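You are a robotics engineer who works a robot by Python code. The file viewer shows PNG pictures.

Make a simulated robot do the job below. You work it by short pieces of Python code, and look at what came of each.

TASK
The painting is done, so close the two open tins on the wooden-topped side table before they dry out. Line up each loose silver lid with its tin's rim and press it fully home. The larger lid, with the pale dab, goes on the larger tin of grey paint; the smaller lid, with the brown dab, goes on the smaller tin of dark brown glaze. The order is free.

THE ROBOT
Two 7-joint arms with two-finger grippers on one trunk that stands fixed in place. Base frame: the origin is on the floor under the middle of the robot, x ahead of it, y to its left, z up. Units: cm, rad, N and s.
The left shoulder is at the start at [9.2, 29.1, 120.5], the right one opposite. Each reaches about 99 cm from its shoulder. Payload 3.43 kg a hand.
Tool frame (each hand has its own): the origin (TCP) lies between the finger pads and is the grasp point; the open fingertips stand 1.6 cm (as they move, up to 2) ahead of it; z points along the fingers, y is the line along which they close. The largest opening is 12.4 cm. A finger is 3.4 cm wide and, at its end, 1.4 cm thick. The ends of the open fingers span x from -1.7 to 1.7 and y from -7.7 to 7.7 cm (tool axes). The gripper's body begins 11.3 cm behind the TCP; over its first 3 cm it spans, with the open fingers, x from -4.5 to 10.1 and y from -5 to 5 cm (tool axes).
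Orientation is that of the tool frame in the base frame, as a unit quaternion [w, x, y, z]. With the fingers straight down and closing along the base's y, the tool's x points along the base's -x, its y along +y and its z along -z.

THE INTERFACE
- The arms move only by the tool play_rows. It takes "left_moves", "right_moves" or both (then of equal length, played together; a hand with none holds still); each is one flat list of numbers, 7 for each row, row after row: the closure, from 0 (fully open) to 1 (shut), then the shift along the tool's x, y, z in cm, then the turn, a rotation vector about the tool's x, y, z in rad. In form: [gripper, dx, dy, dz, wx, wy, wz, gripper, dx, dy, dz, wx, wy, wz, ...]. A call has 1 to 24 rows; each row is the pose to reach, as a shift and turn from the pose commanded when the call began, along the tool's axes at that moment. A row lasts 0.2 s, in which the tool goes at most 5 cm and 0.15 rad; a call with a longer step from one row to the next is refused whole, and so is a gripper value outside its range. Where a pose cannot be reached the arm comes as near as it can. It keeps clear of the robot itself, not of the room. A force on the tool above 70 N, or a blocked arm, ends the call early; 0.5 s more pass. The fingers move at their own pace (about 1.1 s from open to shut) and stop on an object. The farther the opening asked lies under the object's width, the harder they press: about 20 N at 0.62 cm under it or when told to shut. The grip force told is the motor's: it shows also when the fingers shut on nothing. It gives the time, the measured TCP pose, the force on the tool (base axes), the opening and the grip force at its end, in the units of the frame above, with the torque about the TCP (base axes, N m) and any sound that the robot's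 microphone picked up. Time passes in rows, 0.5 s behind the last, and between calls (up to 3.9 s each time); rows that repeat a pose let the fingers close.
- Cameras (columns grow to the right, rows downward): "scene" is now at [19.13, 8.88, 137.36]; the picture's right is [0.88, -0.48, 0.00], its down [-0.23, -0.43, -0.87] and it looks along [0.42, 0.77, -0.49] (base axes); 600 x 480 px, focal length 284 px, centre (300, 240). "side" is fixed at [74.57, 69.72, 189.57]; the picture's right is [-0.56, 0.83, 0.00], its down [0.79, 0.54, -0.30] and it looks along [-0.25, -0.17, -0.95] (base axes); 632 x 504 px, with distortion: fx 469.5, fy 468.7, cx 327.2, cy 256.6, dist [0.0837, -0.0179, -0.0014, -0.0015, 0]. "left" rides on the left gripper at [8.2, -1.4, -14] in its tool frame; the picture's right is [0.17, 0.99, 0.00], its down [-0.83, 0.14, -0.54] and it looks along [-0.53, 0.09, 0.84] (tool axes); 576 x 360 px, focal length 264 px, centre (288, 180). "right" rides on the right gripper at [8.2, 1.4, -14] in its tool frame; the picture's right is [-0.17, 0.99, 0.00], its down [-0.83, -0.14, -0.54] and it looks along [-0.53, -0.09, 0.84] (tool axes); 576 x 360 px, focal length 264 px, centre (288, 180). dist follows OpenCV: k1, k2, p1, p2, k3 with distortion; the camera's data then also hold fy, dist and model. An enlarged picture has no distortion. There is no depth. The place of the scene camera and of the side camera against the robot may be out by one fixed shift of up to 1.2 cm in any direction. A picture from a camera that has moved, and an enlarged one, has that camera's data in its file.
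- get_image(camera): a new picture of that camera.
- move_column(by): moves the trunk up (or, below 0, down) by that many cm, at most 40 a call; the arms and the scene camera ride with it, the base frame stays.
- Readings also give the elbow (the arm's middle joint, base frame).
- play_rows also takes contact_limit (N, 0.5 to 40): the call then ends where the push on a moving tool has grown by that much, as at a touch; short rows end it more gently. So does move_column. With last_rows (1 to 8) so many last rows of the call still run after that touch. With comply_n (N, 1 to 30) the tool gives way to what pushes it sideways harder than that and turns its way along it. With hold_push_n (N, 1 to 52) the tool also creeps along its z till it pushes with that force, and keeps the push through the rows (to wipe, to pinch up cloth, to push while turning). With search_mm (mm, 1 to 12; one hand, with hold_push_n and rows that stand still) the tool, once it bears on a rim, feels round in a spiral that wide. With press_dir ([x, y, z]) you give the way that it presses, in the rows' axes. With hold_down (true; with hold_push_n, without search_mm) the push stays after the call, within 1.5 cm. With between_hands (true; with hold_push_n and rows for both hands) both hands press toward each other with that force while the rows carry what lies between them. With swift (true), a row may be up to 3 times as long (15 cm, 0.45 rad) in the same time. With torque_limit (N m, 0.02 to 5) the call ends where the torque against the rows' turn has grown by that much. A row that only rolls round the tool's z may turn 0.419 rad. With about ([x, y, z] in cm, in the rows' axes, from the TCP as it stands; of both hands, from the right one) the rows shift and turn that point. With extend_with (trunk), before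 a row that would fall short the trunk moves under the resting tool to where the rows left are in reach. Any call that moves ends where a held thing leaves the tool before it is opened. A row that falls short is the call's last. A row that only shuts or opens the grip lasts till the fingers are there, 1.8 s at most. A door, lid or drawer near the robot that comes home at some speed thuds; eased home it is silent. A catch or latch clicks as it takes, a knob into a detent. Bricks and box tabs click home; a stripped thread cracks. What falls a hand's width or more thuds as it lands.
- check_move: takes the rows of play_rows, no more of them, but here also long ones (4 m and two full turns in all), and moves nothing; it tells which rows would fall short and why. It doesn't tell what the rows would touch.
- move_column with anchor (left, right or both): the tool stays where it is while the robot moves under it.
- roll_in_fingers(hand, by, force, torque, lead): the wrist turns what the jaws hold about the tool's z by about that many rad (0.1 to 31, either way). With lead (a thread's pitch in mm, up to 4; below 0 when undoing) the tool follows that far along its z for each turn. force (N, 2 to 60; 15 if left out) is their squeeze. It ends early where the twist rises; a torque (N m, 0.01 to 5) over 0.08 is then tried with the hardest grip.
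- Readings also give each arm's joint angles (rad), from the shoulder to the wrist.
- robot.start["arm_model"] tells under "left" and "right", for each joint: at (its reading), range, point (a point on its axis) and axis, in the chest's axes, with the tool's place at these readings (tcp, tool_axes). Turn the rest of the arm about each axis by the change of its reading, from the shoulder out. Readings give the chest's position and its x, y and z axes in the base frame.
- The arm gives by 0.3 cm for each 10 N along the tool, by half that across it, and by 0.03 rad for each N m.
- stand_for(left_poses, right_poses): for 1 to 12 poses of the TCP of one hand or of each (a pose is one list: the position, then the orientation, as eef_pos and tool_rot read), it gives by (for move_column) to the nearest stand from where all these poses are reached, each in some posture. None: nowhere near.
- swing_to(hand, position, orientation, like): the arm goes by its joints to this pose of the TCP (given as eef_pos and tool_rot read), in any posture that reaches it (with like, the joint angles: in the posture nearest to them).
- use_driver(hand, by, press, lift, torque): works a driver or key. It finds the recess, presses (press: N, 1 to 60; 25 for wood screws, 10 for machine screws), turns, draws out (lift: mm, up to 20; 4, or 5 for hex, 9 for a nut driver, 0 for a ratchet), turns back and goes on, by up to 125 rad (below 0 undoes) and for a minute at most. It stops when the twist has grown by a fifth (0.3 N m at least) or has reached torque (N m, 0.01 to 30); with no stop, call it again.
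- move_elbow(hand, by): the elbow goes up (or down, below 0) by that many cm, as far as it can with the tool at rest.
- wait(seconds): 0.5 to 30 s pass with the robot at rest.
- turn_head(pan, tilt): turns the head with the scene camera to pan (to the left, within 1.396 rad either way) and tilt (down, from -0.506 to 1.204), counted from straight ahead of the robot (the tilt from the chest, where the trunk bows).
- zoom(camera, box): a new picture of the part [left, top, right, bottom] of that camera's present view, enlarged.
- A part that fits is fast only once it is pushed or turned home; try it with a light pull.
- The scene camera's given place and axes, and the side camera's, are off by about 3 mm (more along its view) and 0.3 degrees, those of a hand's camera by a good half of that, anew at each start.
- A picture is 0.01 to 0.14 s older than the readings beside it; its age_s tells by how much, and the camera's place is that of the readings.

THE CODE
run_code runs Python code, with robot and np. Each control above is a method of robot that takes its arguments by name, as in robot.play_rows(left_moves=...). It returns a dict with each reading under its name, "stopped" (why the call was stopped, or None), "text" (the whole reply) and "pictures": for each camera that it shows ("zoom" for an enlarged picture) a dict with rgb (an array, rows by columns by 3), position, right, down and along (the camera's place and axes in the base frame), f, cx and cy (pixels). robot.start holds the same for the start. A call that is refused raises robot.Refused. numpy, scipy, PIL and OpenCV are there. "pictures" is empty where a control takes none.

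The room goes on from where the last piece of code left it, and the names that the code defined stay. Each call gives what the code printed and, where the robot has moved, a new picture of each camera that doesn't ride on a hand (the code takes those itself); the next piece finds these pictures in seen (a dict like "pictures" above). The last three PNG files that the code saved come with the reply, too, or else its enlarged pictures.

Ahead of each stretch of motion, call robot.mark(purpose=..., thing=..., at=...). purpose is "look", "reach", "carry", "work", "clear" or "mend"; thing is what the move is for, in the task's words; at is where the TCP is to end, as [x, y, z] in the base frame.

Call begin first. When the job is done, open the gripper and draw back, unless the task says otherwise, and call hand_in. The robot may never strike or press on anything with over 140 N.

Request:
begin()

```text
The code runs in /workdir/runs/start0.
clock: 0.0
left_eef_pos: [47.67, 55.17, 117.11]
left_tool_rot: [0.0, 0.0, 1.0, 0.0]
left_contact_force: [-0.2, 0.1, -0.9]
left_moment: [-0.02, 0.02, 0.04]
left_finger_gap: 12.41
left_grasp_force: 0.0
left_joint angles: [0.346, 2.372, 0.295, 1.656, -1.459, 0.768, 1.92]
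left_elbow: [18.46, 55.14, 147.2]
right_eef_pos: [42.53, 7.05, 116.96]
right_tool_rot: [0.002, 0.001, 1.0, 0.001]
right_contact_force: [-0.2, 0.1, 0.6]
right_moment: [-0.03, 0.0, 0.01]
right_finger_gap: 12.4
right_grasp_force: 0.2
right_joint angles: [2.929, -0.119, -1.59, 1.543, -1.459, 0.775, -3.011]
right_elbow: [36.03, -21.45, 147.48]
trunk travel left (down, up): [-35.9, 23.2]
chest position: [7.49, -0.06, 121.6]
chest axes: [[0.8392, 0.0003, -0.5438], [-0.0004, 1.0, 0.0], [0.5438, 0.0002, 0.8392]]
head pan, tilt: [1.07, 0.511]
at 0 s; pictures: scene, side
```

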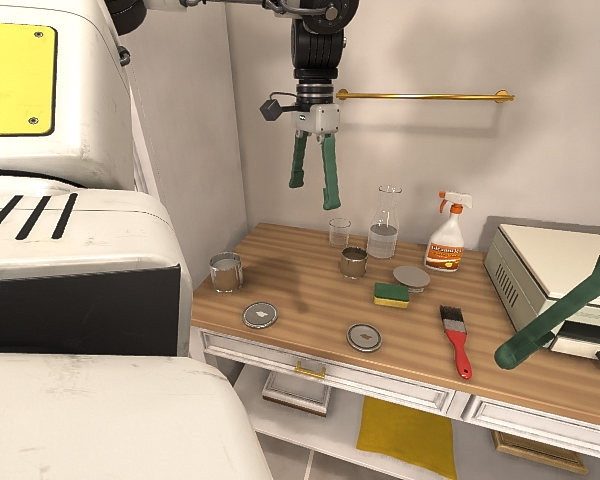

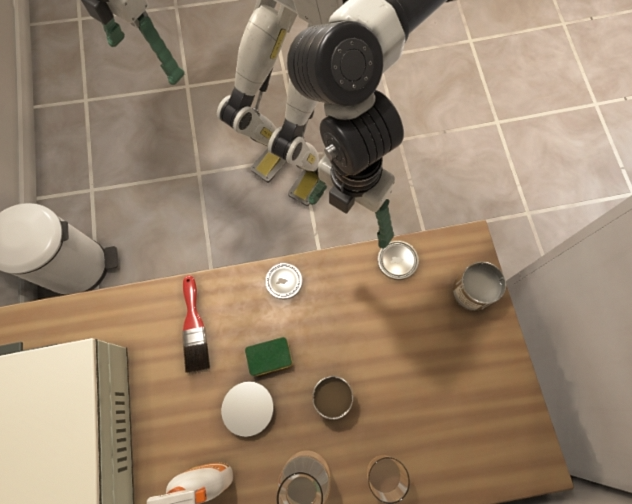

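```python
from PIL import Image
S=robot.start
print(S.keys())
for k,p in S['pictures'].items():
    print(k,{a:b for a,b in p.items() if a!='rgb'})
print(S['arm_model'])
Z={}
Z['s_lidL']=robot.zoom(camera='side',box=[365,225,435,295])['pictures']['zoom']
Z['s_tinL']=robot.zoom(camera='side',box=[440,245,520,325])['pictures']['zoom']
Z['s_lidS']=robot.zoom(camera='side',box=[250,245,320,315])['pictures']['zoom']
for k,p in Z.items(): print(k,p['rgb'].shape,{a:b for a,b in p.items() if a!='rgb'})
```

```text
dict_keys(['stopped', 'text', 'clock', 'left_eef_pos', 'left_tool_rot', 'left_contact_force', 'left_moment', 'left_finger_gap', 'left_grasp_force', 'left_joint angles', 'left_elbow', 'right_eef_pos', 'right_tool_rot', 'right_contact_force', 'right_moment', 'right_finger_gap', 'right_grasp_force', 'right_joint angles', 'right_elbow', 'trunk travel left (down, up)', 'chest position', 'chest axes', 'head pan, tilt', 'pictures', 'arm_model'])
scene {'position': array([ 19.13,   8.88, 137.36]), 'right': array([ 0.8776, -0.4794,  0.    ]), 'down': array([-0.2349, -0.43  , -0.8718]), 'along': array([ 0.4179,  0.765 , -0.4899]), 'f': 283.7, 'cx': 300.0, 'cy': 240.0, 'age_s': 0.042}
right {'position': array([ 34.37,   8.55, 130.98]), 'right': array([0.1672, 0.986 , 0.0026]), 'down': array([ 0.8275, -0.1417,  0.5434]), 'along': array([ 0.5362, -0.0886, -0.8394]), 'f': 263.8, 'cx': 288.0, 'cy': 180.0, 'age_s': 0.043}
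left {'position': array([ 39.53,  53.97, 131.17]), 'right': array([-0.1671,  0.9859, -0.001 ]), 'down': array([0.8303, 0.1413, 0.5391]), 'along': array([ 0.5317,  0.0892, -0.8422]), 'f': 263.8, 'cx': 288.0, 'cy': 180.0, 'age_s': 0.042}
side {'position': array([ 74.57,  69.72, 189.57]), 'right': array([-0.5618,  0.8273,  0.    ]), 'down': array([ 0.7887,  0.5356, -0.302 ]), 'along': array([-0.2498, -0.1696, -0.9533]), 'f': 469.5, 'cx': 327.2, 'cy': 256.6, 'fy': 468.7, 'dist': array([ 0.0837, -0.0179, -0.0014, -0.0015,  0.    ]), 'model': 'radial', 'age_s': 0.068}
{'left': {'at': [0.3447, 2.37103, 0.29566, 1.65597, -1.45944, 0.7676, 1.92039], 'range': [[-1.15192, 2.96706], [-0.40143, 2.56563], [-2.56563, 2.56563], [0.03491, 2.51327], [-1.46608, 1.46608], [-2.00713, 2.00713], [-3.00197, 3.00197]], 'point': [[2.0, 21.61, 0.0], [2.0, 29.1, 0.0], [-0.8, 37.14, 7.8], [-4.66, 55.23, 27.64], [18.14, 50.04, 42.45], [22.88, 55.28, 38.64], [25.87, 55.28, 34.02]], 'axis': [[0.0, -1.0, 0.0], [0.9412, 0.0, 0.338], [0.2425, -0.6965, -0.6753], [0.4994, 0.6864, -0.5286], [0.1709, -0.6762, -0.7166], [-0.7886, 0.3422, -0.5109], [-0.5437, 0.0001, 0.8393]], 'slides': [False, False, False, False, False, False, False], 'tcp': [36.2, 55.28, 18.08], 'tool_axes': [[-0.8393, -0.0004, -0.5437], [-0.0003, 1.0, -0.0003], [0.5437, -0.0001, -0.8393]]}, 'right': {'at': [2.92814, -0.11886, -1.58999, 1.5427, -1.45997, 0.77423, -3.00999], 'range': [[-1.15192, 2.96706], [-0.40143, 2.56563], [-2.56563, 2.56563], [0.03491, 2.51327], [-1.46608, 1.46608], [-2.00713, 2.00713], [-3.00197, 3.00197]], 'point': [[2.0, -21.6, 0.0], [2.0, -29.1, 0.0], [4.43, -27.73, 11.2], [10.08, -21.35, 36.96], [10.74, 6.32, 37.54], [18.54, 7.05, 35.78], [21.55, 7.06, 31.18]], 'axis': [[0.0, -1.0, 0.0], [0.9773, 0.0, -0.2119], [0.2104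, 0.1185, 0.9704], [-0.9776, 0.0191, 0.2096], [0.2105, 0.0905, 0.9734], [-0.1085, 0.9917, -0.0688], [0.5474, 0.0019, -0.8369]], 'slides': [False, False, False, False, False, False, False], 'tcp': [31.95, 7.1, 15.28], 'tool_axes': [[-0.8369, 0.0028, -0.5474], [0.0013, 1.0, 0.0031], [0.5474, 0.0019, -0.8369]]}}
s_lidL (504, 632, 3) {'position': array([ 74.57,  69.72, 189.57]), 'right': array([-0.5618,  0.8273,  0.    ]), 'down': array([ 0.7887,  0.5356, -0.302 ]), 'along': array([-0.2498, -0.1696, -0.9533]), 'f': 3377.7, 'cx': -206.5, 'cy': 227.6, 'age_s': 0.068}
s_tinL (504, 632, 3) {'position': array([ 74.57,  69.72, 189.57]), 'right': array([-0.5618,  0.8273,  0.    ]), 'down': array([ 0.7887,  0.5356, -0.302 ]), 'along': array([-0.2498, -0.1696, -0.9533]), 'f': 2971.1, 'cx': -642.4, 'cy': 72.8, 'age_s': 0.068}
s_lidS (504, 632, 3) {'position': array([ 74.57,  69.72, 189.57]), 'right': array([-0.5618,  0.8273,  0.    ]), 'down': array([ 0.7887,  0.5356, -0.302 ]), 'along': array([-0.2498, -0.1696, -0.9533]), 'f': 3381.5, 'cx': 619.0, 'cy': 83.4, 'age_s': 0.068}
at 0 s; pictures: 002_zoom.png, 003_zoom.png, 004_zoom.png
```

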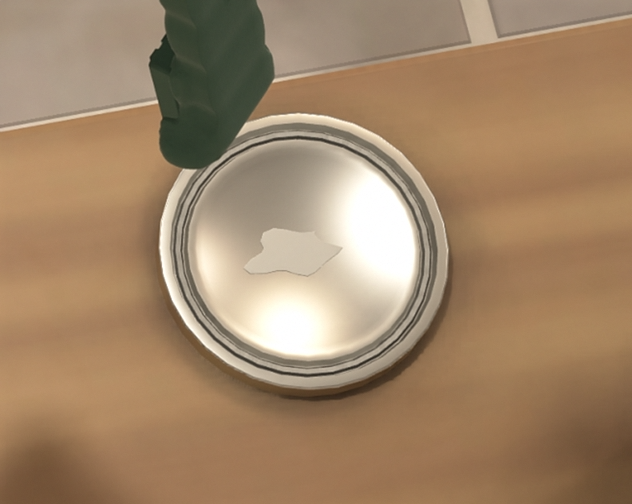

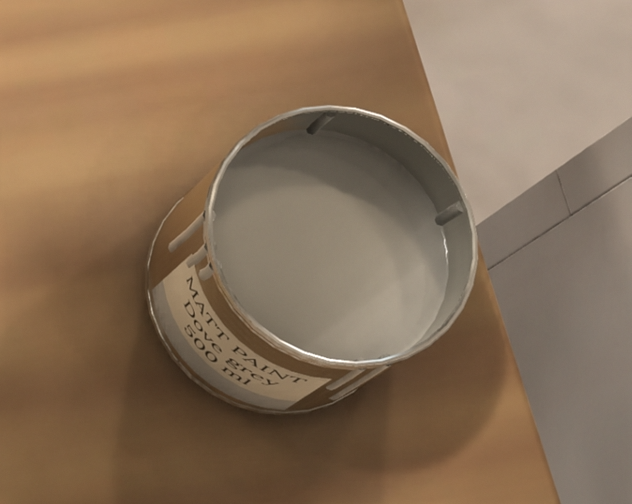

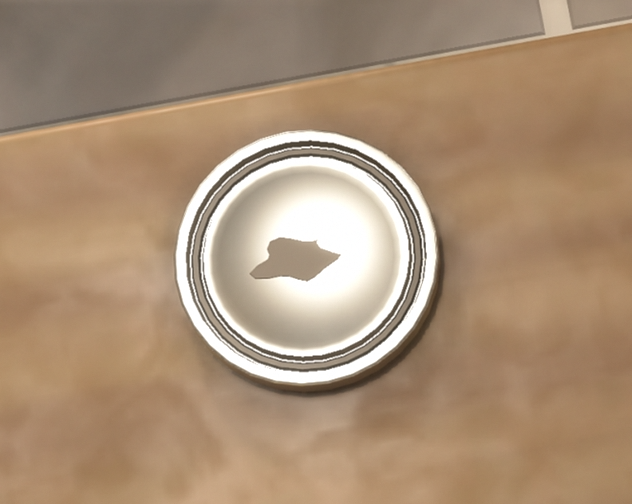

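```python
Z['c_lidL']=robot.zoom(camera='scene',box=[235,295,285,335])['pictures']['zoom']
Z['c_tinL']=robot.zoom(camera='scene',box=[196,248,256,296])['pictures']['zoom']
Z['c_lidS']=robot.zoom(camera='scene',box=[340,317,390,357])['pictures']['zoom']
```

```text
at 0 s; pictures: 005_zoom.png, 006_zoom.png, 007_zoom.png
```

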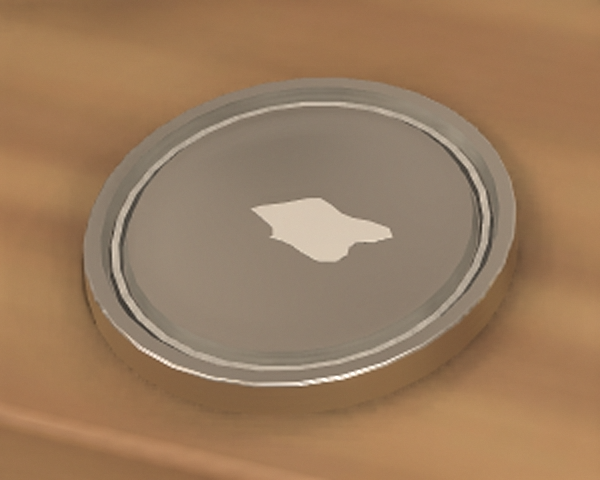

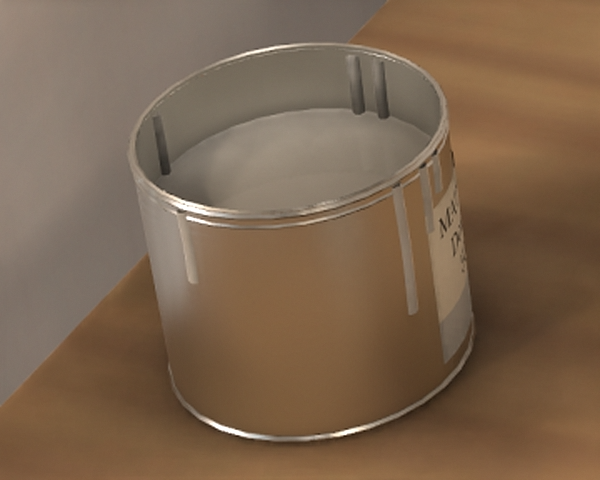

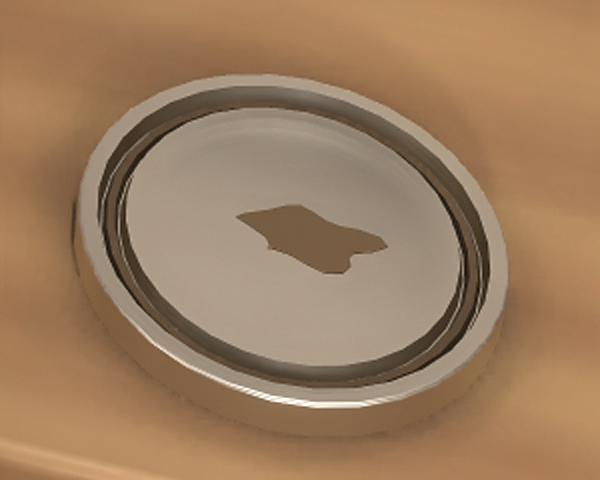

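```python
Z['s_tinS']=robot.zoom(camera='side',box=[297,363,367,433])['pictures']['zoom']
Z['c_tinS']=robot.zoom(camera='scene',box=[328,241,378,281])['pictures']['zoom']
Z['l0']=robot.get_image(camera='left')['pictures']['left']
for k in ['s_tinS','c_tinS','l0']: Image.fromarray(Z[k]['rgb']).save(k+'.png')
```

```text
at 0 s; pictures: s_tinS.png, c_tinS.png, l0.png
```

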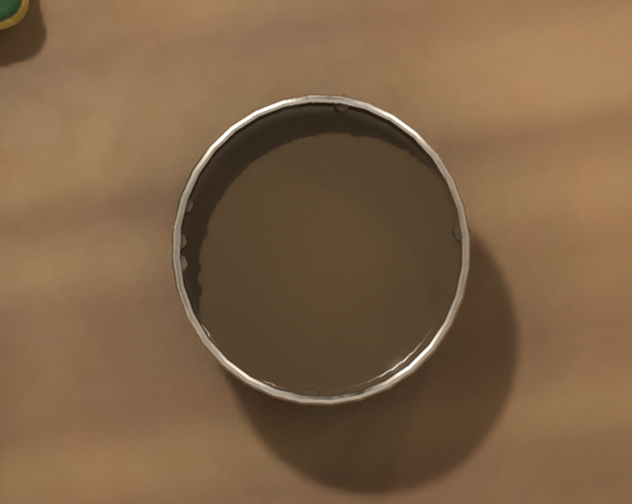

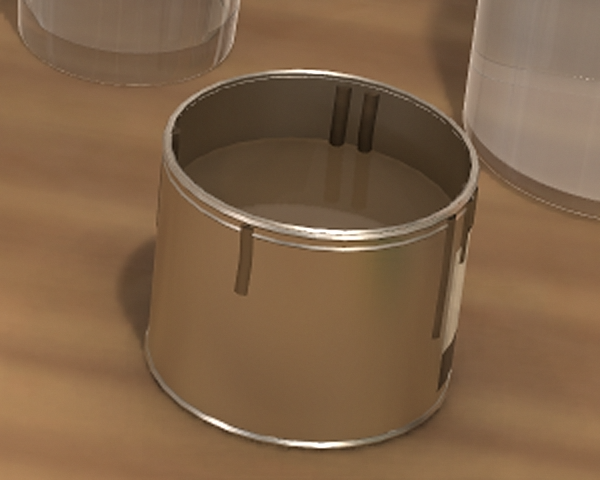

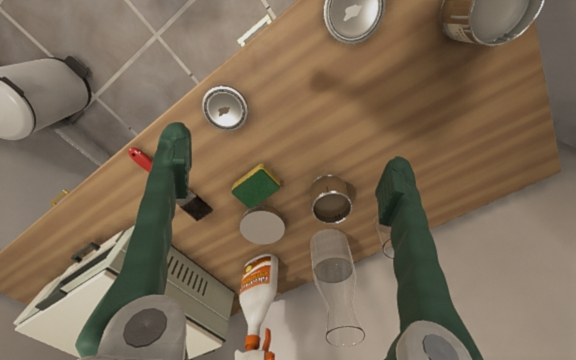

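```python
Z['l_lidL']=robot.zoom(camera='left',box=[306,0,402,60])['pictures']['zoom']
Z['l_lidS']=robot.zoom(camera='left',box=[177,77,273,137])['pictures']['zoom']
Z['l_tinS']=robot.zoom(camera='left',box=[283,169,379,229])['pictures']['zoom']
Z['l_tinL']=robot.zoom(camera='left',box=[434,0,554,75])['pictures']['zoom']
for k in ['l_lidL','l_lidS','l_tinS']: Image.fromarray(Z[k]['rgb']).save(k+'.png')
```

```text
at 0 s; pictures: l_lidL.png, l_lidS.png, l_tinS.png
```

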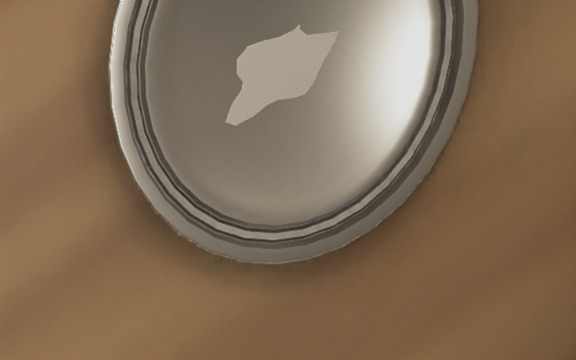

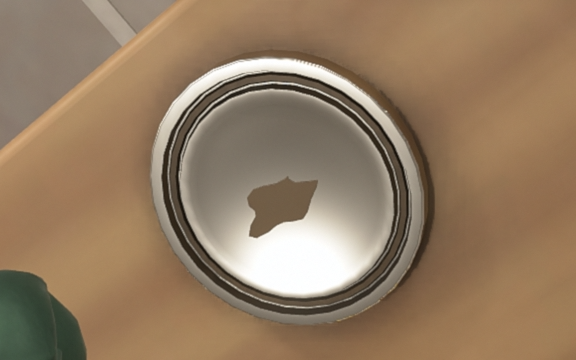

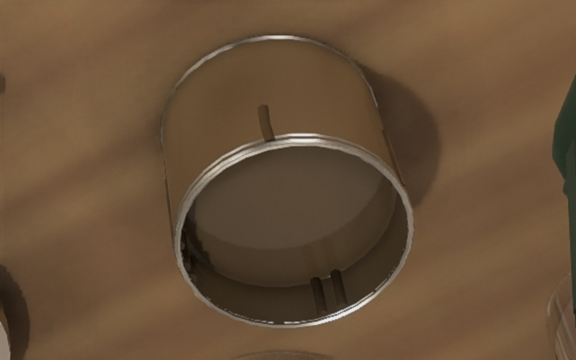

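```python
from scipy.optimize import least_squares
from scipy.spatial.transform import Rotation as Rot
import cv2
def ray(p,u,v):
    d=np.array(p['along'])+np.array(p['right'])*(u-p['cx'])/p['f']+np.array(p['down'])*(v-p['cy'])/p.get('fy',p['f'])
    return np.array(p['position'],float),d/np.linalg.norm(d)
def proj(p,X):
    d=np.atleast_2d(X)-np.array(p['position'])
    z=d@p['along']
    return np.c_[p['cx']+p['f']*(d@p['right'])/z,p['cy']+p.get('fy',p['f'])*(d@p['down'])/z]
def tri(obs):
    A=np.zeros((3,3));b=np.zeros(3);R=[]
    for k,u,v in obs:
        o,d=ray(Z[k],u,v);M=np.eye(3)-np.outer(d,d);A+=M;b+=M@o;R.append((o,M))
    X=np.linalg.solve(A,b)
    return X.round(2),[ (M@(X-o)).round(2) for o,M in R]
def onz(p,u,v,z):
    o,d=ray(p,u,v);return o+d*(z-o[2])/d[2]
# dab tips
O={'Ltip':[('s_lidL',343,248),('c_lidL',250,208),('l_lidL',339,31)],
'Ltail':[('s_lidL',244,269),('c_lidL',393,237),('l_lidL',225,122)],
'Stip':[('s_lidS',340,256),('c_lidS',236,216),('l_lidS',318,180)],
'Stail':[('s_lidS',250,274),('c_lidS',388,247),('l_lidS',249,235)],
'tinS':[('s_tinS',321,250),('c_tinS',321,153),('l_tinS',293,233)],
'tinL':[('s_tinL',342,236),('c_tinL',288,130)]}
for k,o in O.items():
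    print(k,tri(o))
    if len(o)==3: print('   sc',tri(o[:2])[0],'sl',tri([o[0],o[2]])[0],'cl',tri(o[1:])[0])
Image.fromarray(Z['l_tinL']['rgb']).save('a.png')
Z['r0']=robot.get_image(camera='right')['pictures']['right']
Image.fromarray(Z['r0']['rgb']).save('b.png')
```

```text
Ltip (array([36.59, 65.8 , 81.57]), [array([ 0.06, -0.32, -0.01]), array([ 0.15, -0.15, -0.11]), array([-0.21,  0.48,  0.12])])
   sc [36.5  66.13 81.5 ] sl [36.5  65.81 80.68] cl [36.56 65.3  82.14]
Ltail (array([39.08, 63.42, 81.57]), [array([ 0.07, -0.35, -0.  ]), array([ 0.12, -0.13, -0.08]), array([-0.19,  0.48,  0.09])])
   sc [39.01 63.75 81.47] sl [39.03 63.41 80.82] cl [39.03 62.94 82.14]
Stip (array([56.42, 45.95, 81.66]), [array([ 0.04, -0.31,  0.06]), array([-0.03,  0.01, -0.01]), array([-0.01,  0.29, -0.05])])
   sc [56.46 46.14 81.49] sl [56.41 45.95 81.63] cl [56.29 45.72 81.98]
Stail (array([58.6 , 43.83, 81.66]), [array([ 0.06, -0.33,  0.07]), array([-0.07,  0.06, -0.02]), array([ 0.01,  0.27, -0.05])])
   sc [58.66 44.   81.5 ] sl [58.56 43.87 81.69] cl [58.5  43.61 81.94]
tinS (array([72.56, 69.36, 87.66]), [array([ 0.01, -0.38, -0.  ]), array([-0.1 , -0.1 , -0.23]), array([0.09, 0.47, 0.23])])
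   sc [72.65 69.65 87.81] sl [72.69 69.4  86.94] cl [71.66 68.45 88.69]
tinL (array([33.81, 83.64, 89.11]), [array([-0.08,  0.04,  0.04]), array([ 0.08, -0.04, -0.04])])
at 0 s; pictures: a.png, b.png
```

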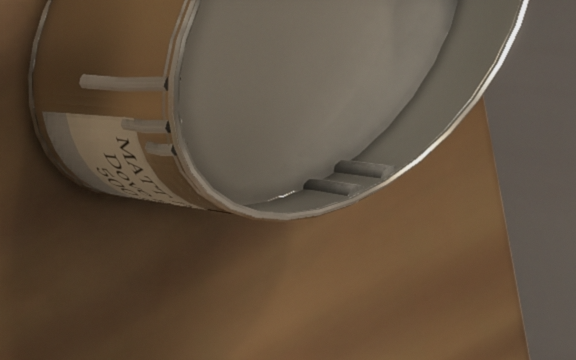

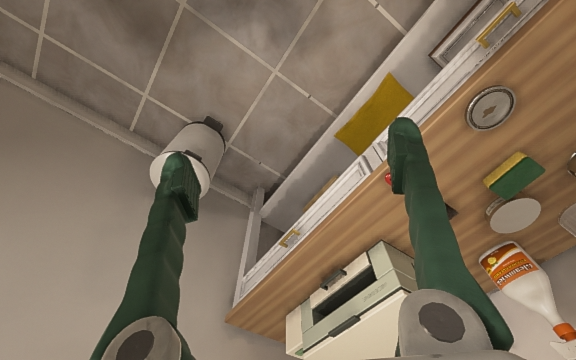

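```python
Z['r_lidS']=robot.zoom(camera='right',box=[442,77,538,137])['pictures']['zoom']
Image.fromarray(Z['r_lidS']['rgb']).save('a.png')
Z['c_wide']=robot.zoom(camera='scene',box=[180,170,480,410])['pictures']['zoom']
Image.fromarray(Z['c_wide']['rgb']).save('b.png')
Z['c_hand']=robot.zoom(camera='scene',box=[220,70,410,222])['pictures']['zoom']
Image.fromarray(Z['c_hand']['rgb']).save('c.png')
```

```text
at 0 s; pictures: a.png, b.png, c.png
```

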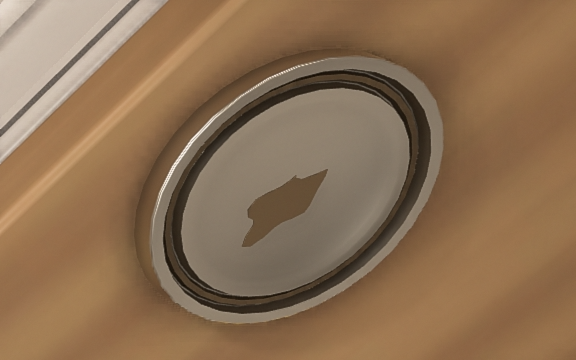

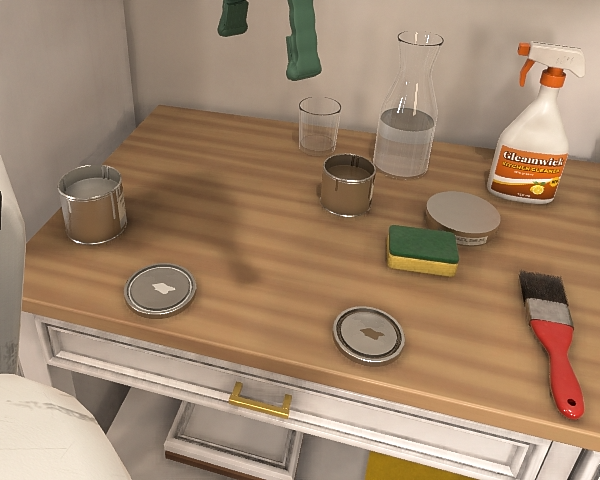

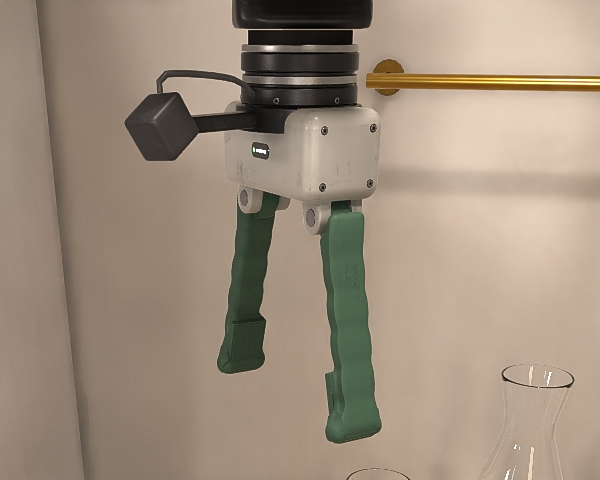

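```python
O['Stip'].append(('r_lidS',328,169));O['Stail'].append(('r_lidS',242,246))
for k in ['Stip','Stail']:
    print(k,tri(O[k][2:]))
Z['c_f']=robot.zoom(camera='scene',box=[275,150,355,214])['pictures']['zoom']
Image.fromarray(Z['c_f']['rgb']).save('a.png')
Z['l_f1']=robot.zoom(camera='left',box=[90,110,250,210])['pictures']['zoom']
Image.fromarray(Z['l_f1']['rgb']).save('b.png')
Z['s_f']=robot.zoom(camera='side',box=[80,0,205,100])['pictures']['zoom']
Image.fromarray(Z['s_f']['rgb']).save('c.png')
```

```text
Stip (array([56.5 , 45.54, 80.88]), [array([-0.19,  0.02, -0.07]), array([ 0.19, -0.02,  0.07])])
Stail (array([58.71, 43.41, 80.88]), [array([-0.18,  0.02, -0.07]), array([ 0.18, -0.02,  0.07])])
at 0 s; pictures: a.png, b.png, c.png
```

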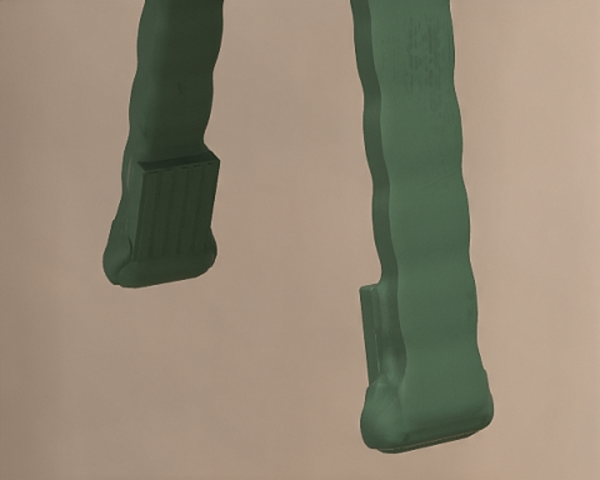

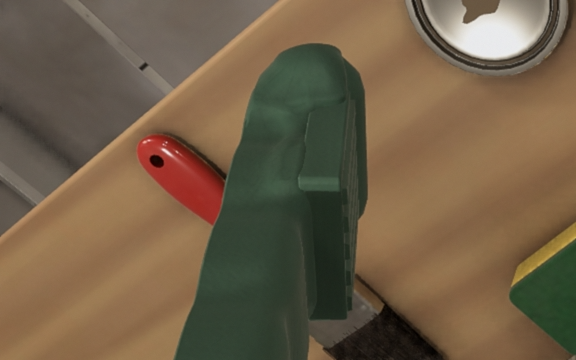

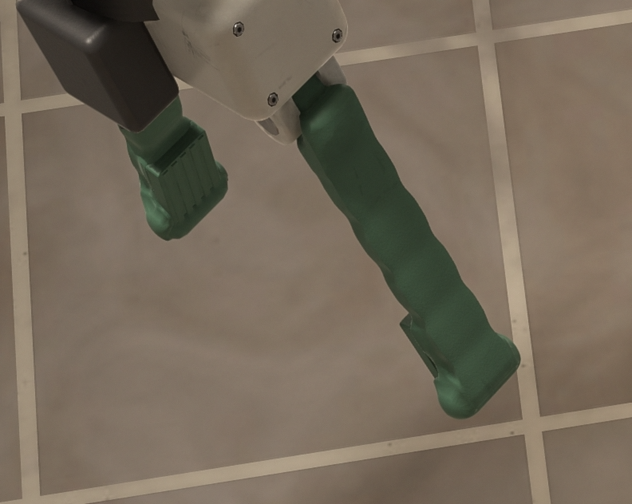

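```python
# hand-picked edge points
E={
'lidL_top':{'s_lidL':[(300,113),(365,128),(420,172),(448,245),(436,305),(395,360),(350,382),(300,388),(240,374),(190,330),(160,255),(170,195)],
 'c_lidL':[(330,78),(420,91),(490,135),(516,205),(490,280),(420,345),(350,375),(280,386),(200,378),(130,345),(84,255),(105,185),(170,120),(250,87)],
 'l_lidL':[(110,70),(118,140),(160,215),(215,253),(275,263),(340,244),(400,197),(455,120),(477,30)]},
'lidS_top':{'s_lidS':[(300,131),(360,142),(415,187),(437,255),(420,320),(370,368),(305,385),(240,369),(195,325),(175,258),(195,190),(240,148)],
 'c_lidS':[(250,73),(340,87),(430,134),(490,205),(508,280),(485,345),(420,394),(340,408),(250,395),(170,353),(105,286),(78,205),(100,135),(170,88)],
 'l_lidS':[(265,57),(330,71),(390,112),(424,200),(405,268),(360,311),(300,324),(230,304),(175,252),(150,170),(168,108),(210,70)],
 'r_lidS':[(350,56),(410,72),(443,130),(420,210),(350,282),(240,323),(180,305),(152,245),(175,170),(220,115),(285,71)]},
'tinL_top':{'s_tinL':[(330,105),(400,121),(460,180),(478,250),(455,315),(400,360),(350,368),(280,350),(225,298),(204,230),(225,160),(275,118)],
 'c_tinL':[(320,42),(400,56),(448,110),(425,163),(350,204),(250,220),(170,205),(128,155),(155,101),(230,58)],
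 'l_tinL':[(167,100),(180,170),(230,210),(285,221),(360,200),(440,145),(500,70)]},
'tinS_top':{'s_tinS':[(320,95),(390,114),(450,172),(469,245),(452,322),(395,384),(322,405),(250,388),(195,332),(173,250),(190,175),(245,117)],
 'c_tinS':[(300,69),(390,84),(455,120),(480,170),(440,222),(340,240),(240,222),(180,180),(163,140),(200,90)],
 'l_tinS':[(300,138),(370,160),(413,225),(385,283),(285,327),(205,300),(174,240),(210,172)]},
'tinL_bot':{'s_tinL':[(146,270),(160,335),(210,390),(280,414),(330,404)],'c_tinL':[(168,375),(200,418),(290,443),(380,425),(450,380),(474,335)],'l_tinL':[(29,70),(35,125),(60,170),(40,10)]},
'tinS_bot':{'c_tinS':[(145,345),(175,400),(240,434),(320,448),(400,432),(445,395)],'l_tinS':[(275,34),(330,46),(370,85),(215,52),(175,90),(161,130)]},
'lidL_bot':{'c_lidL':[(84,280),(100,332),(270,414),(400,390),(470,335)]},
'lidS_bot':{'c_lidS':[(74,240),(90,300),(330,437),(430,416)]},
}
camof={'s':0,'c':1,'l':2,'r':3}
def adj(k,x):
    p=dict(Z[k]);i=camof[k[0]];e=x[3+6*i:9+6*i]
    R=Rot.from_rotvec(e[3:]).as_matrix()
    p['position']=p['position']+e[:3]+(x[:3] if i<2 else 0)
    for a in ['right','down','along']: p[a]=R@p[a]
    return p
def circ(x):
    g=x[27:]
    zt=g[0]
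    return {'lidL_top':(g[1],g[2],zt+g[3],g[4]),'lidL_bot':(g[1],g[2],zt,g[4]),
    'lidS_top':(g[5],g[6],zt+g[7],g[8]),'lidS_bot':(g[5],g[6],zt,g[8]),
    'tinL_top':(g[9],g[10],zt+g[11],g[12]),'tinL_bot':(g[9],g[10],zt+.1,g[12]),
    'tinS_top':(g[13],g[14],zt+g[15],g[16]),'tinS_bot':(g[13],g[14],zt+.1,g[16])}
PT=['Ltip','Ltail','Stip','Stail']
def res(x):
    r=list(x[:3]/0.7)
    for i in range(4):
        s=1 if i<2 else .55
        r+=list(x[3+6*i:6+6*i]/(.2*s))+list(x[6+6*i:9+6*i]/(.0035*s))
    C=circ(x)
    for n,d in E.items():
        c=C[n]
        for k,pts in d.items():
            p=adj(k,x)
            for u,v in pts:
                X=onz(p,u,v,c[2]); r.append((np.hypot(X[0]-c[0],X[1]-c[1])-c[3])/.06)
    for j,n in enumerate(PT):
        X=x[44+3*j:47+3*j]
        for k,u,v in O[n]:
            r+=list((proj(adj(k,x),X)[0]-[u,v])/1.5)
    return np.array(r)
x0=np.r_[np.zeros(27),80,37.5,64.5,1.2,4.8,57.5,44.5,1.2,4.3,33.8,83,8.5,4.8,72.6,69,7,4.4,np.concatenate([tri(O[n])[0] for n in PT])]
sol=least_squares(res,x0,loss='soft_l1');xs=sol.x
np.set_printoptions(precision=3,suppress=True,linewidth=150)
print(xs[:3],xs[3:27].reshape(4,6))
for n,c in circ(xs).items():print(n,np.array(c))
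print(xs[44:].reshape(4,3),np.sqrt(np.mean(res(xs)**2)))
print(np.sqrt(np.diag(np.linalg.inv(sol.jac.T@sol.jac)))[27:44])
```

```text
[ 0.278 -0.076 -0.523] [[-0.061 -0.201  0.142 -0.004  0.     0.   ]
 [ 0.087  0.185 -0.227 -0.005  0.002 -0.   ]
 [-0.079  0.03  -0.041 -0.001  0.001  0.   ]
 [ 0.068 -0.028  0.055  0.001 -0.002 -0.001]]
lidL_top [37.428 64.332 81.034  4.838]
lidL_bot [37.428 64.332 80.142  4.838]
lidS_top [57.195 44.595 81.096  4.34 ]
lidS_bot [57.195 44.595 80.142  4.34 ]
tinL_top [33.974 82.885 88.479  4.768]
tinL_bot [33.974 82.885 80.242  4.768]
tinS_top [72.717 69.035 87.021  4.243]
tinS_bot [72.717 69.035 80.242  4.243]
[[36.638 65.411 80.948]
 [39.137 63.028 80.93 ]
 [56.519 45.518 80.995]
 [58.726 43.383 81.   ]] 0.7881043948827638
[0.215 0.147 0.157 0.044 0.022 0.159 0.128 0.053 0.018 0.155 0.208 0.052 0.023 0.187 0.171 0.049 0.021]
at 0 s; pictures: none, as the robot has not moved
```

```python
def overlay(p,circs,sc=2,gain=None):
    im=p['rgb'].astype(float)
    if gain: im=np.clip((im-gain[0])*gain[1],0,255)
    im=cv2.resize(im.astype(np.uint8),None,fx=sc,fy=sc,interpolation=cv2.INTER_CUBIC)
    t=np.linspace(0,2*np.pi,60,endpoint=False)
    for c in circs:
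        uv=proj(p,np.c_[c[0]+c[3]*np.cos(t),c[1]+c[3]*np.sin(t),0*t+c[2]])*sc
        for u,v in uv:
            if abs(u)<5000 and abs(v)<5000: cv2.circle(im,(int(round(u)),int(round(v))),1,(0,255,255),-1)
    return Image.fromarray(im)
C=circ(xs)
overlay(adj('c_lidL',xs),[C['lidL_top'],C['lidL_bot']],gain=(40,1.8)).save('a.png')
overlay(adj('r_lidS',xs),[C['lidS_top'],C['lidS_bot']],gain=(40,1.8)).save('b.png')
overlay(adj('c_tinL',xs),[C['tinL_top'],C['tinL_bot']]).save('c.png')
```

```text
at 0 s; pictures: a.png, b.png, c.png
```

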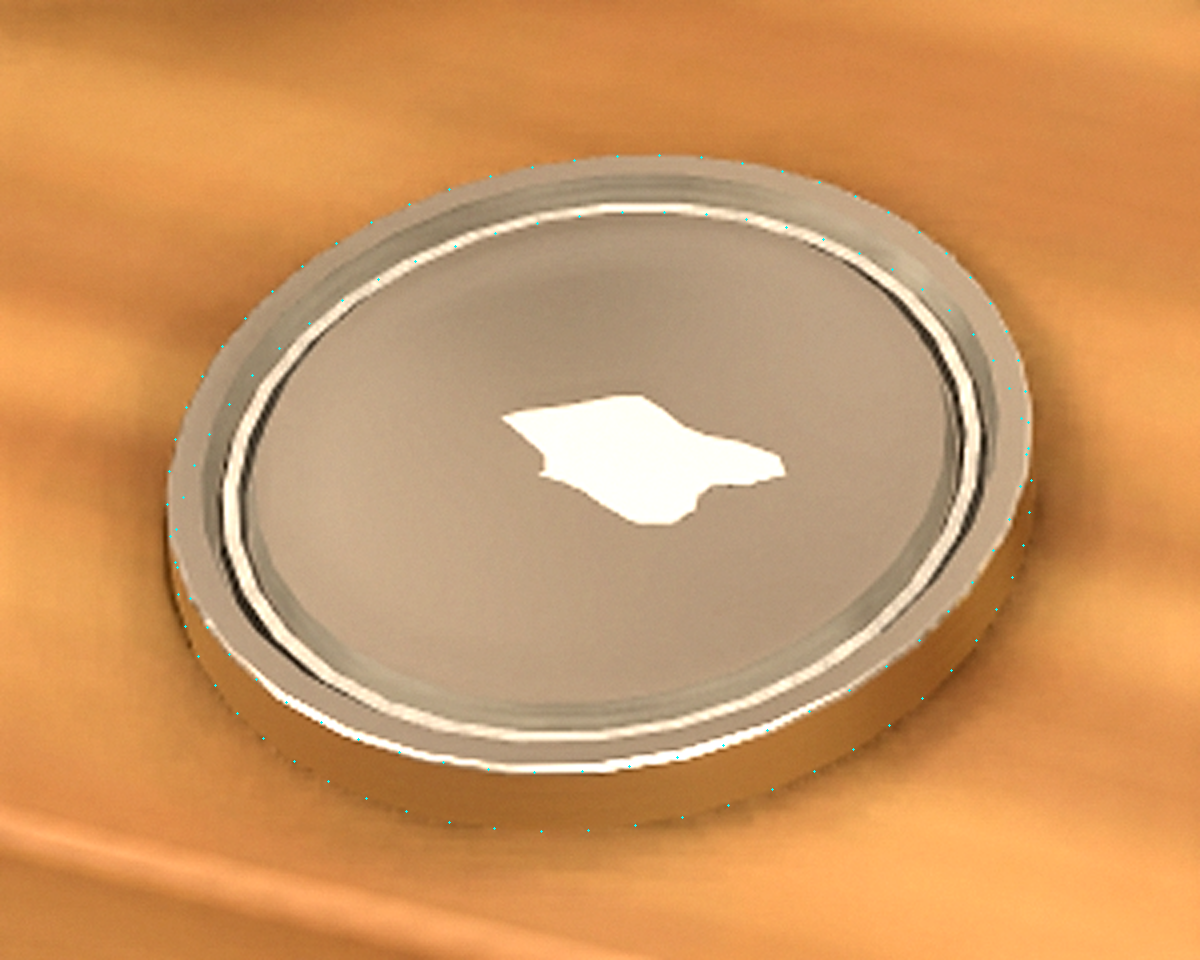

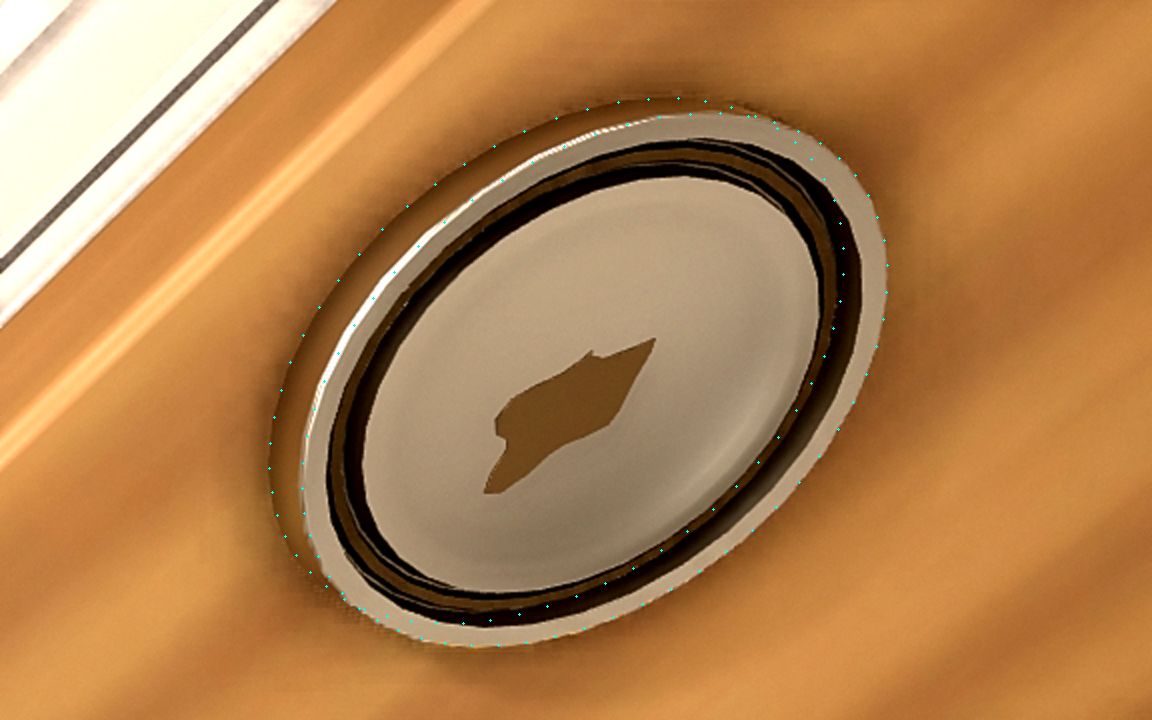

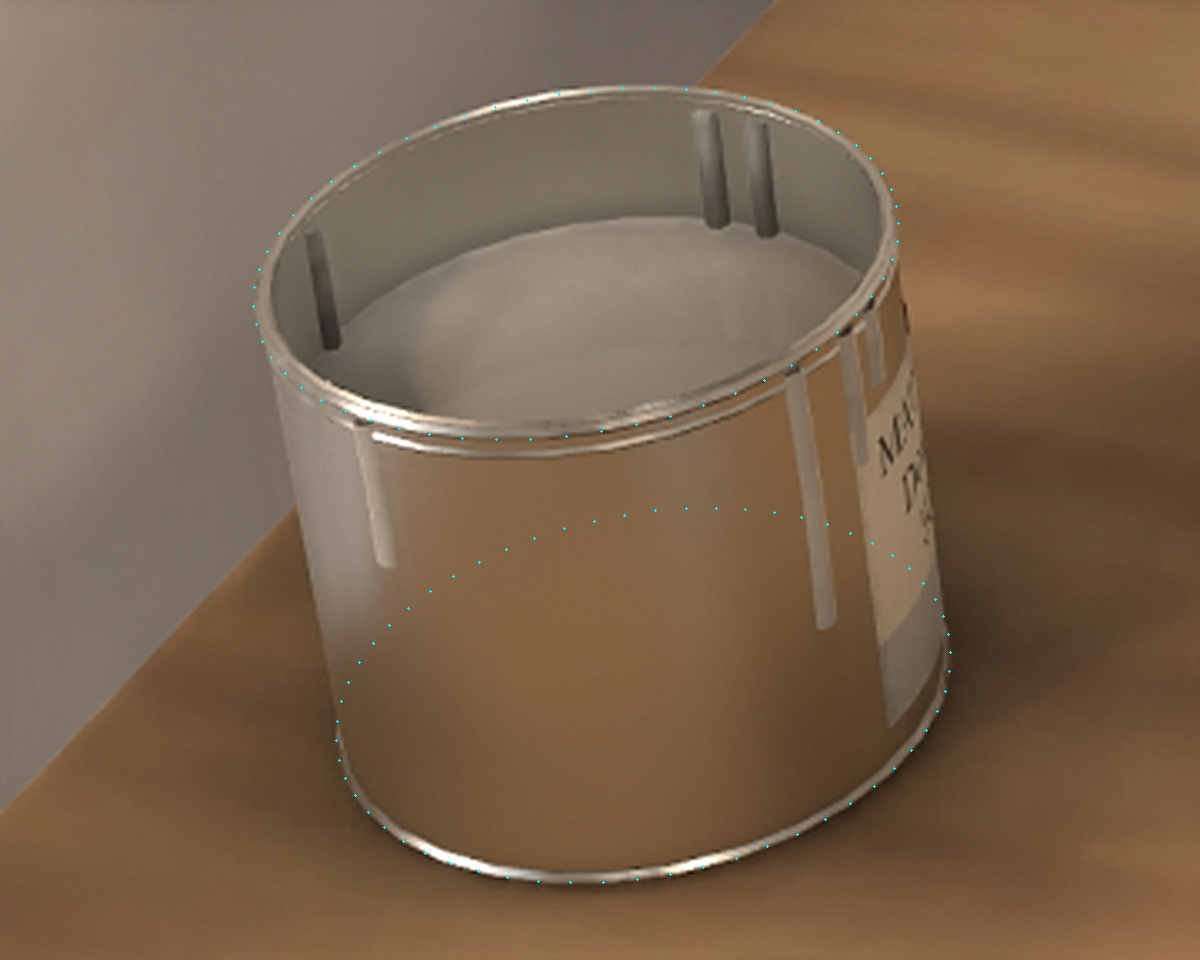

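```python
Z['s_wide']=robot.zoom(camera='side',box=[200,200,580,503])['pictures']['zoom']
Image.fromarray(Z['s_wide']['rgb']).save('a.png')
R0=Rot.from_quat([0,1,0,0])
def Rdown(yaw): return Rot.from_rotvec([0,0,yaw])*R0
def q(R): x,y,z,w=R.as_quat(); return [w,x,y,z]
def fromq(a): return Rot.from_quat([a[1],a[2],a[3],a[0]])
P={'lidL':[37.4,64.3,82],'tinL':[34,82.9,90],'lidS':[57.2,44.6,82],'tinS':[72.7,69,88.5]}
for n,p in P.items():
    for yaw in [-60,-30,0,30,60,90]:
        r=robot.stand_for(left_poses=[p+q(Rdown(np.radians(yaw))),[p[0],p[1],p[2]+6]+q(Rdown(np.radians(yaw)))])
        print(n,yaw,{k:v for k,v in r.items() if k not in('pictures','stopped','text')})
print(r['text'])
```

```text
lidL -60 {'by': 0.0}
lidL -30 {'by': 0.0}
lidL 0 {'by': 0.0}
lidL 30 {'by': 0.0}
lidL 60 {'by': 0.0}
lidL 90 {'by': 0.0}
tinL -60 {'by': 0.0}
tinL -30 {'by': 0.0}
tinL 0 {'by': 0.0}
tinL 30 {'by': 0.0}
tinL 60 {'by': 0.0}
tinL 90 {'by': 0.0}
lidS -60 {'by': 0.0}
lidS -30 {'by': 0.0}
lidS 0 {'by': 0.0}
lidS 30 {'by': 0.0}
lidS 60 {'by': 0.0}
lidS 90 {'by': 0.0}
tinS -60 {'by': None}
tinS -30 {'by': None}
tinS 0 {'by': None}
tinS 30 {'by': None}
tinS 60 {'by': None}
tinS 90 {'by': None}
by: None
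at 0 s; pictures: scene, side, a.png
```

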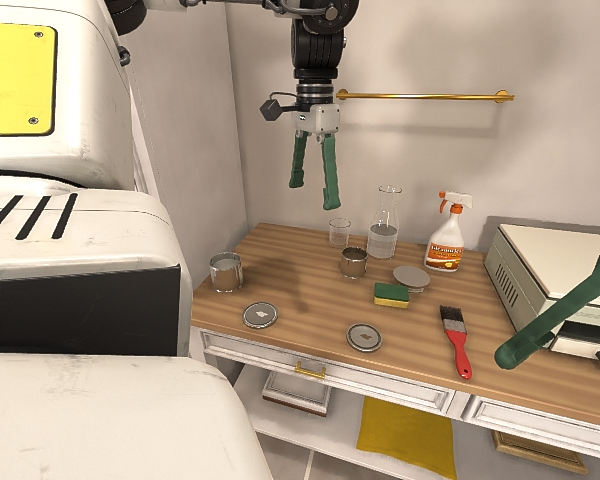

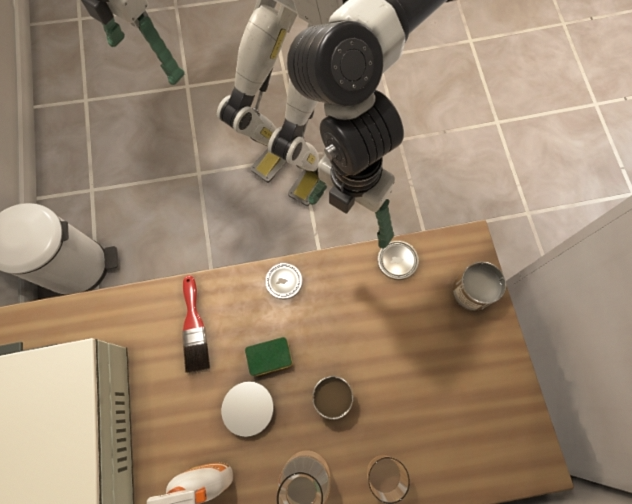

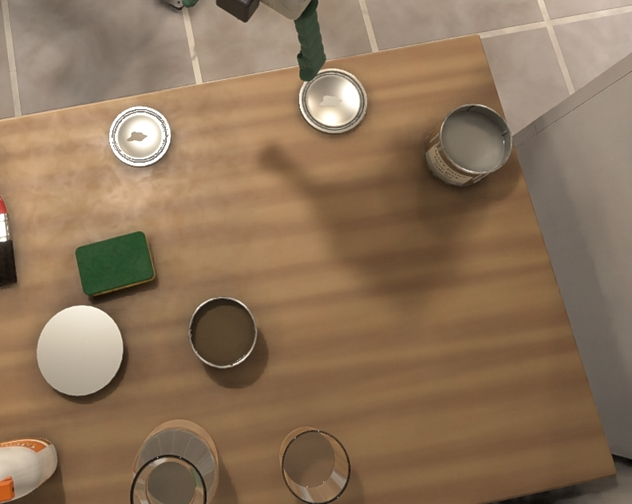

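```python
def Rlean(yaw,lean): # fingers point outward (along yaw) by lean, about the closing axis
    return Rdown(yaw)*Rot.from_rotvec([0,-lean,0])
print(Rlean(0,.3).as_matrix())
p=P['tinS']
for yaw in [0,15,32,45]:
    out=[]
    for lean in [3,6,10,14,18,22,26,30]:
        R=Rlean(np.radians(yaw),np.radians(lean))
        r=robot.stand_for(left_poses=[p+q(R),[p[0],p[1],p[2]+5]+q(R)])
        out.append((lean,r['by']))
    print(yaw,out)
AM=S['arm_model']['left']
def fk(qq,chest_p,chest_ax):
    pts=np.array(AM['point'],float);ax=np.array(AM['axis'],float)
    T=np.eye(4);out=[]
    for i in range(7):
        out.append((T@np.r_[pts[i],1])[:3])
        R=Rot.from_rotvec(ax[i]/np.linalg.norm(ax[i])*(qq[i]-AM['at'][i])).as_matrix()
        M=np.eye(4);M[:3,:3]=R;M[:3,3]=pts[i]-R@pts[i];T=T@M
    Cx=np.array(chest_ax).T
    tcp=Cx@(T@np.r_[AM['tcp'],1])[:3]+chest_p
    R=Cx@T[:3,:3]@np.array(AM['tool_axes']).T
    return tcp,R,np.array(out)@Cx.T+chest_p
print(fk(S['left_joint angles'],np.array(S['chest position']),S['chest axes']))
for n,o in {'carafe top':[('s_wide',168,493),('c_wide',420,38)],'glass top':[('s_wide',317,467),('c_wide',320,105)]}.items(): print(n,tri(o))
pw=adj('s_wide',xs)
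for n,(u,v,z) in {'corner1':(480,35,80.1),'corner2':(616,477,80.1),'edge':(0,120,80.1),'sponge':(115,262,83.5),'tub':(80,350,84),'wallfoot':(517,145,0),'wallfoot2':(631,73,0)}.items(): print(n,onz(pw,u,v,z))
```

```text
[[-0.955  0.     0.296]
 [ 0.     1.     0.   ]
 [-0.296  0.    -0.955]]
0 [(3, None), (6, None), (10, -20.0), (14, -20.0), (18, -20.0), (22, -20.0), (26, -20.0), (30, -20.0)]
15 [(3, None), (6, None), (10, -20.0), (14, -20.0), (18, -20.0), (22, -20.0), (26, -20.0), (30, -20.0)]
32 [(3, None), (6, None), (10, -20.0), (14, -20.0), (18, -20.0), (22, -20.0), (26, -20.0), (30, -20.0)]
45 [(3, None), (6, None), (10, -20.0), (14, -20.0), (18, -20.0), (22, -20.0), (26, -20.0), (30, -20.0)]
(array([ 47.682,  55.234, 117.147]), array([[-1.   , -0.   ,  0.001],
       [-0.   ,  1.   ,  0.   ],
       [-0.001,  0.   , -1.   ]]), array([[  9.16 ,  21.551, 120.512],
       [  9.157,  29.041, 120.512],
       [ 11.037,  37.073, 128.591],
       [ 18.559,  55.148, 147.365],
       [ 45.75 ,  49.974, 147.412],
       [ 47.66 ,  55.22 , 141.644],
       [ 47.663,  55.223, 136.141]]))
carafe top (array([ 88.09,  73.52, 106.19]), [array([ 0.1 , -0.1 ,  0.01]), array([-0.1 ,  0.1 , -0.01])])
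glass top (array([78.85, 86.81, 90.46]), [array([ 0.09, -0.07, -0.01]), array([-0.09,  0.07,  0.01])])
corner1 [16.312 76.966 80.1  ]
corner2 [ 59.35 119.4   80.1 ]
edge [66.376 26.42  80.1  ]
sponge [73.285 52.444 83.5  ]
tub [84.592 55.353 84.   ]
wallfoot [ -6.044 103.849   0.   ]
wallfoot2 [-38.848 118.91    0.   ]
at 0 s; pictures: scene, side
```

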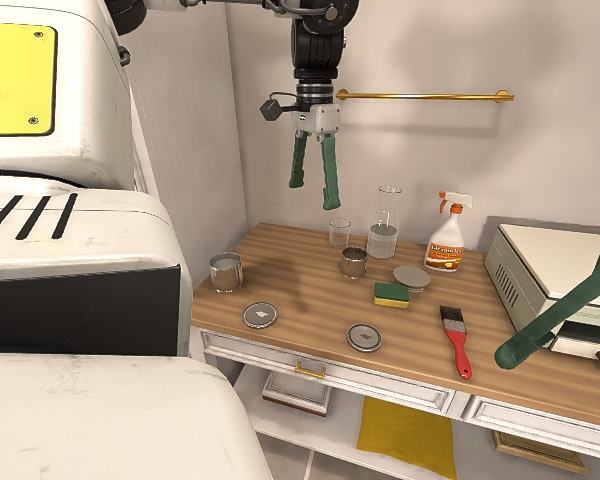

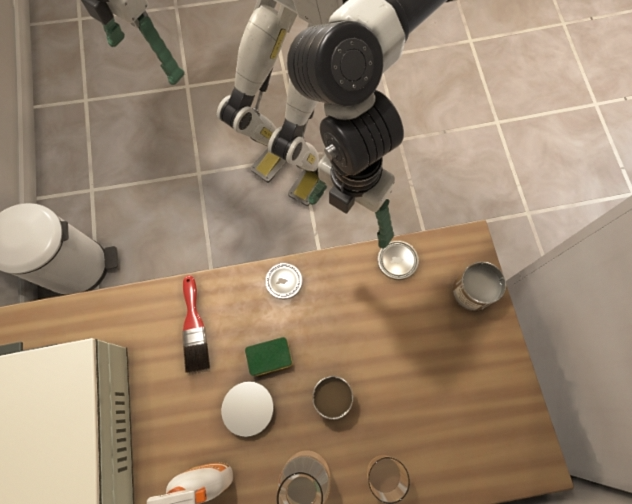

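```python
Z['c_wall']=robot.zoom(camera='scene',box=[60,80,310,280])['pictures']['zoom']
Image.fromarray(Z['c_wall']['rgb']).save('a.png')
Z['s_wall']=robot.zoom(camera='side',box=[260,180,632,504])['pictures']['zoom']
Image.fromarray(Z['s_wall']['rgb']).save('b.png')
u=np.array([np.cos(.6),np.sin(.6),0])
for lean in [0,8,12,16,20]:
    R=Rlean(.6,np.radians(lean));out=[]
    for d in [-14,-12,-10,-8,-6,-4,-2,0,1,2,3,4,6]:
        pp=np.array(P['tinS'])+u*d
        out.append((d,robot.stand_for(left_poses=[list(pp)+q(R)])['by']))
    print(lean,out)
```

```text
0 [(-14, -10.0), (-12, -20.0), (-10, -20.0), (-8, -20.0), (-6, -20.0), (-4, -20.0), (-2, -20.0), (0, None), (1, None), (2, None), (3, None), (4, None), (6, None)]
8 [(-14, 0.0), (-12, -10.0), (-10, -10.0), (-8, -20.0), (-6, -20.0), (-4, -20.0), (-2, -20.0), (0, -20.0), (1, -20.0), (2, None), (3, None), (4, None), (6, None)]
12 [(-14, 0.0), (-12, 0.0), (-10, -10.0), (-8, -20.0), (-6, -20.0), (-4, -20.0), (-2, -20.0), (0, -20.0), (1, -20.0), (2, -20.0), (3, -20.0), (4, None), (6, None)]
16 [(-14, 0.0), (-12, 0.0), (-10, 0.0), (-8, -10.0), (-6, -20.0), (-4, -20.0), (-2, -20.0), (0, -20.0), (1, -20.0), (2, -20.0), (3, -20.0), (4, -20.0), (6, None)]
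20 [(-14, 0.0), (-12, 0.0), (-10, 0.0), (-8, 0.0), (-6, -10.0), (-4, -20.0), (-2, -20.0), (0, -20.0), (1, -20.0), (2, -20.0), (3, -20.0), (4, -20.0), (6, -20.0)]
at 0 s; pictures: scene, side, a.png, b.png
```

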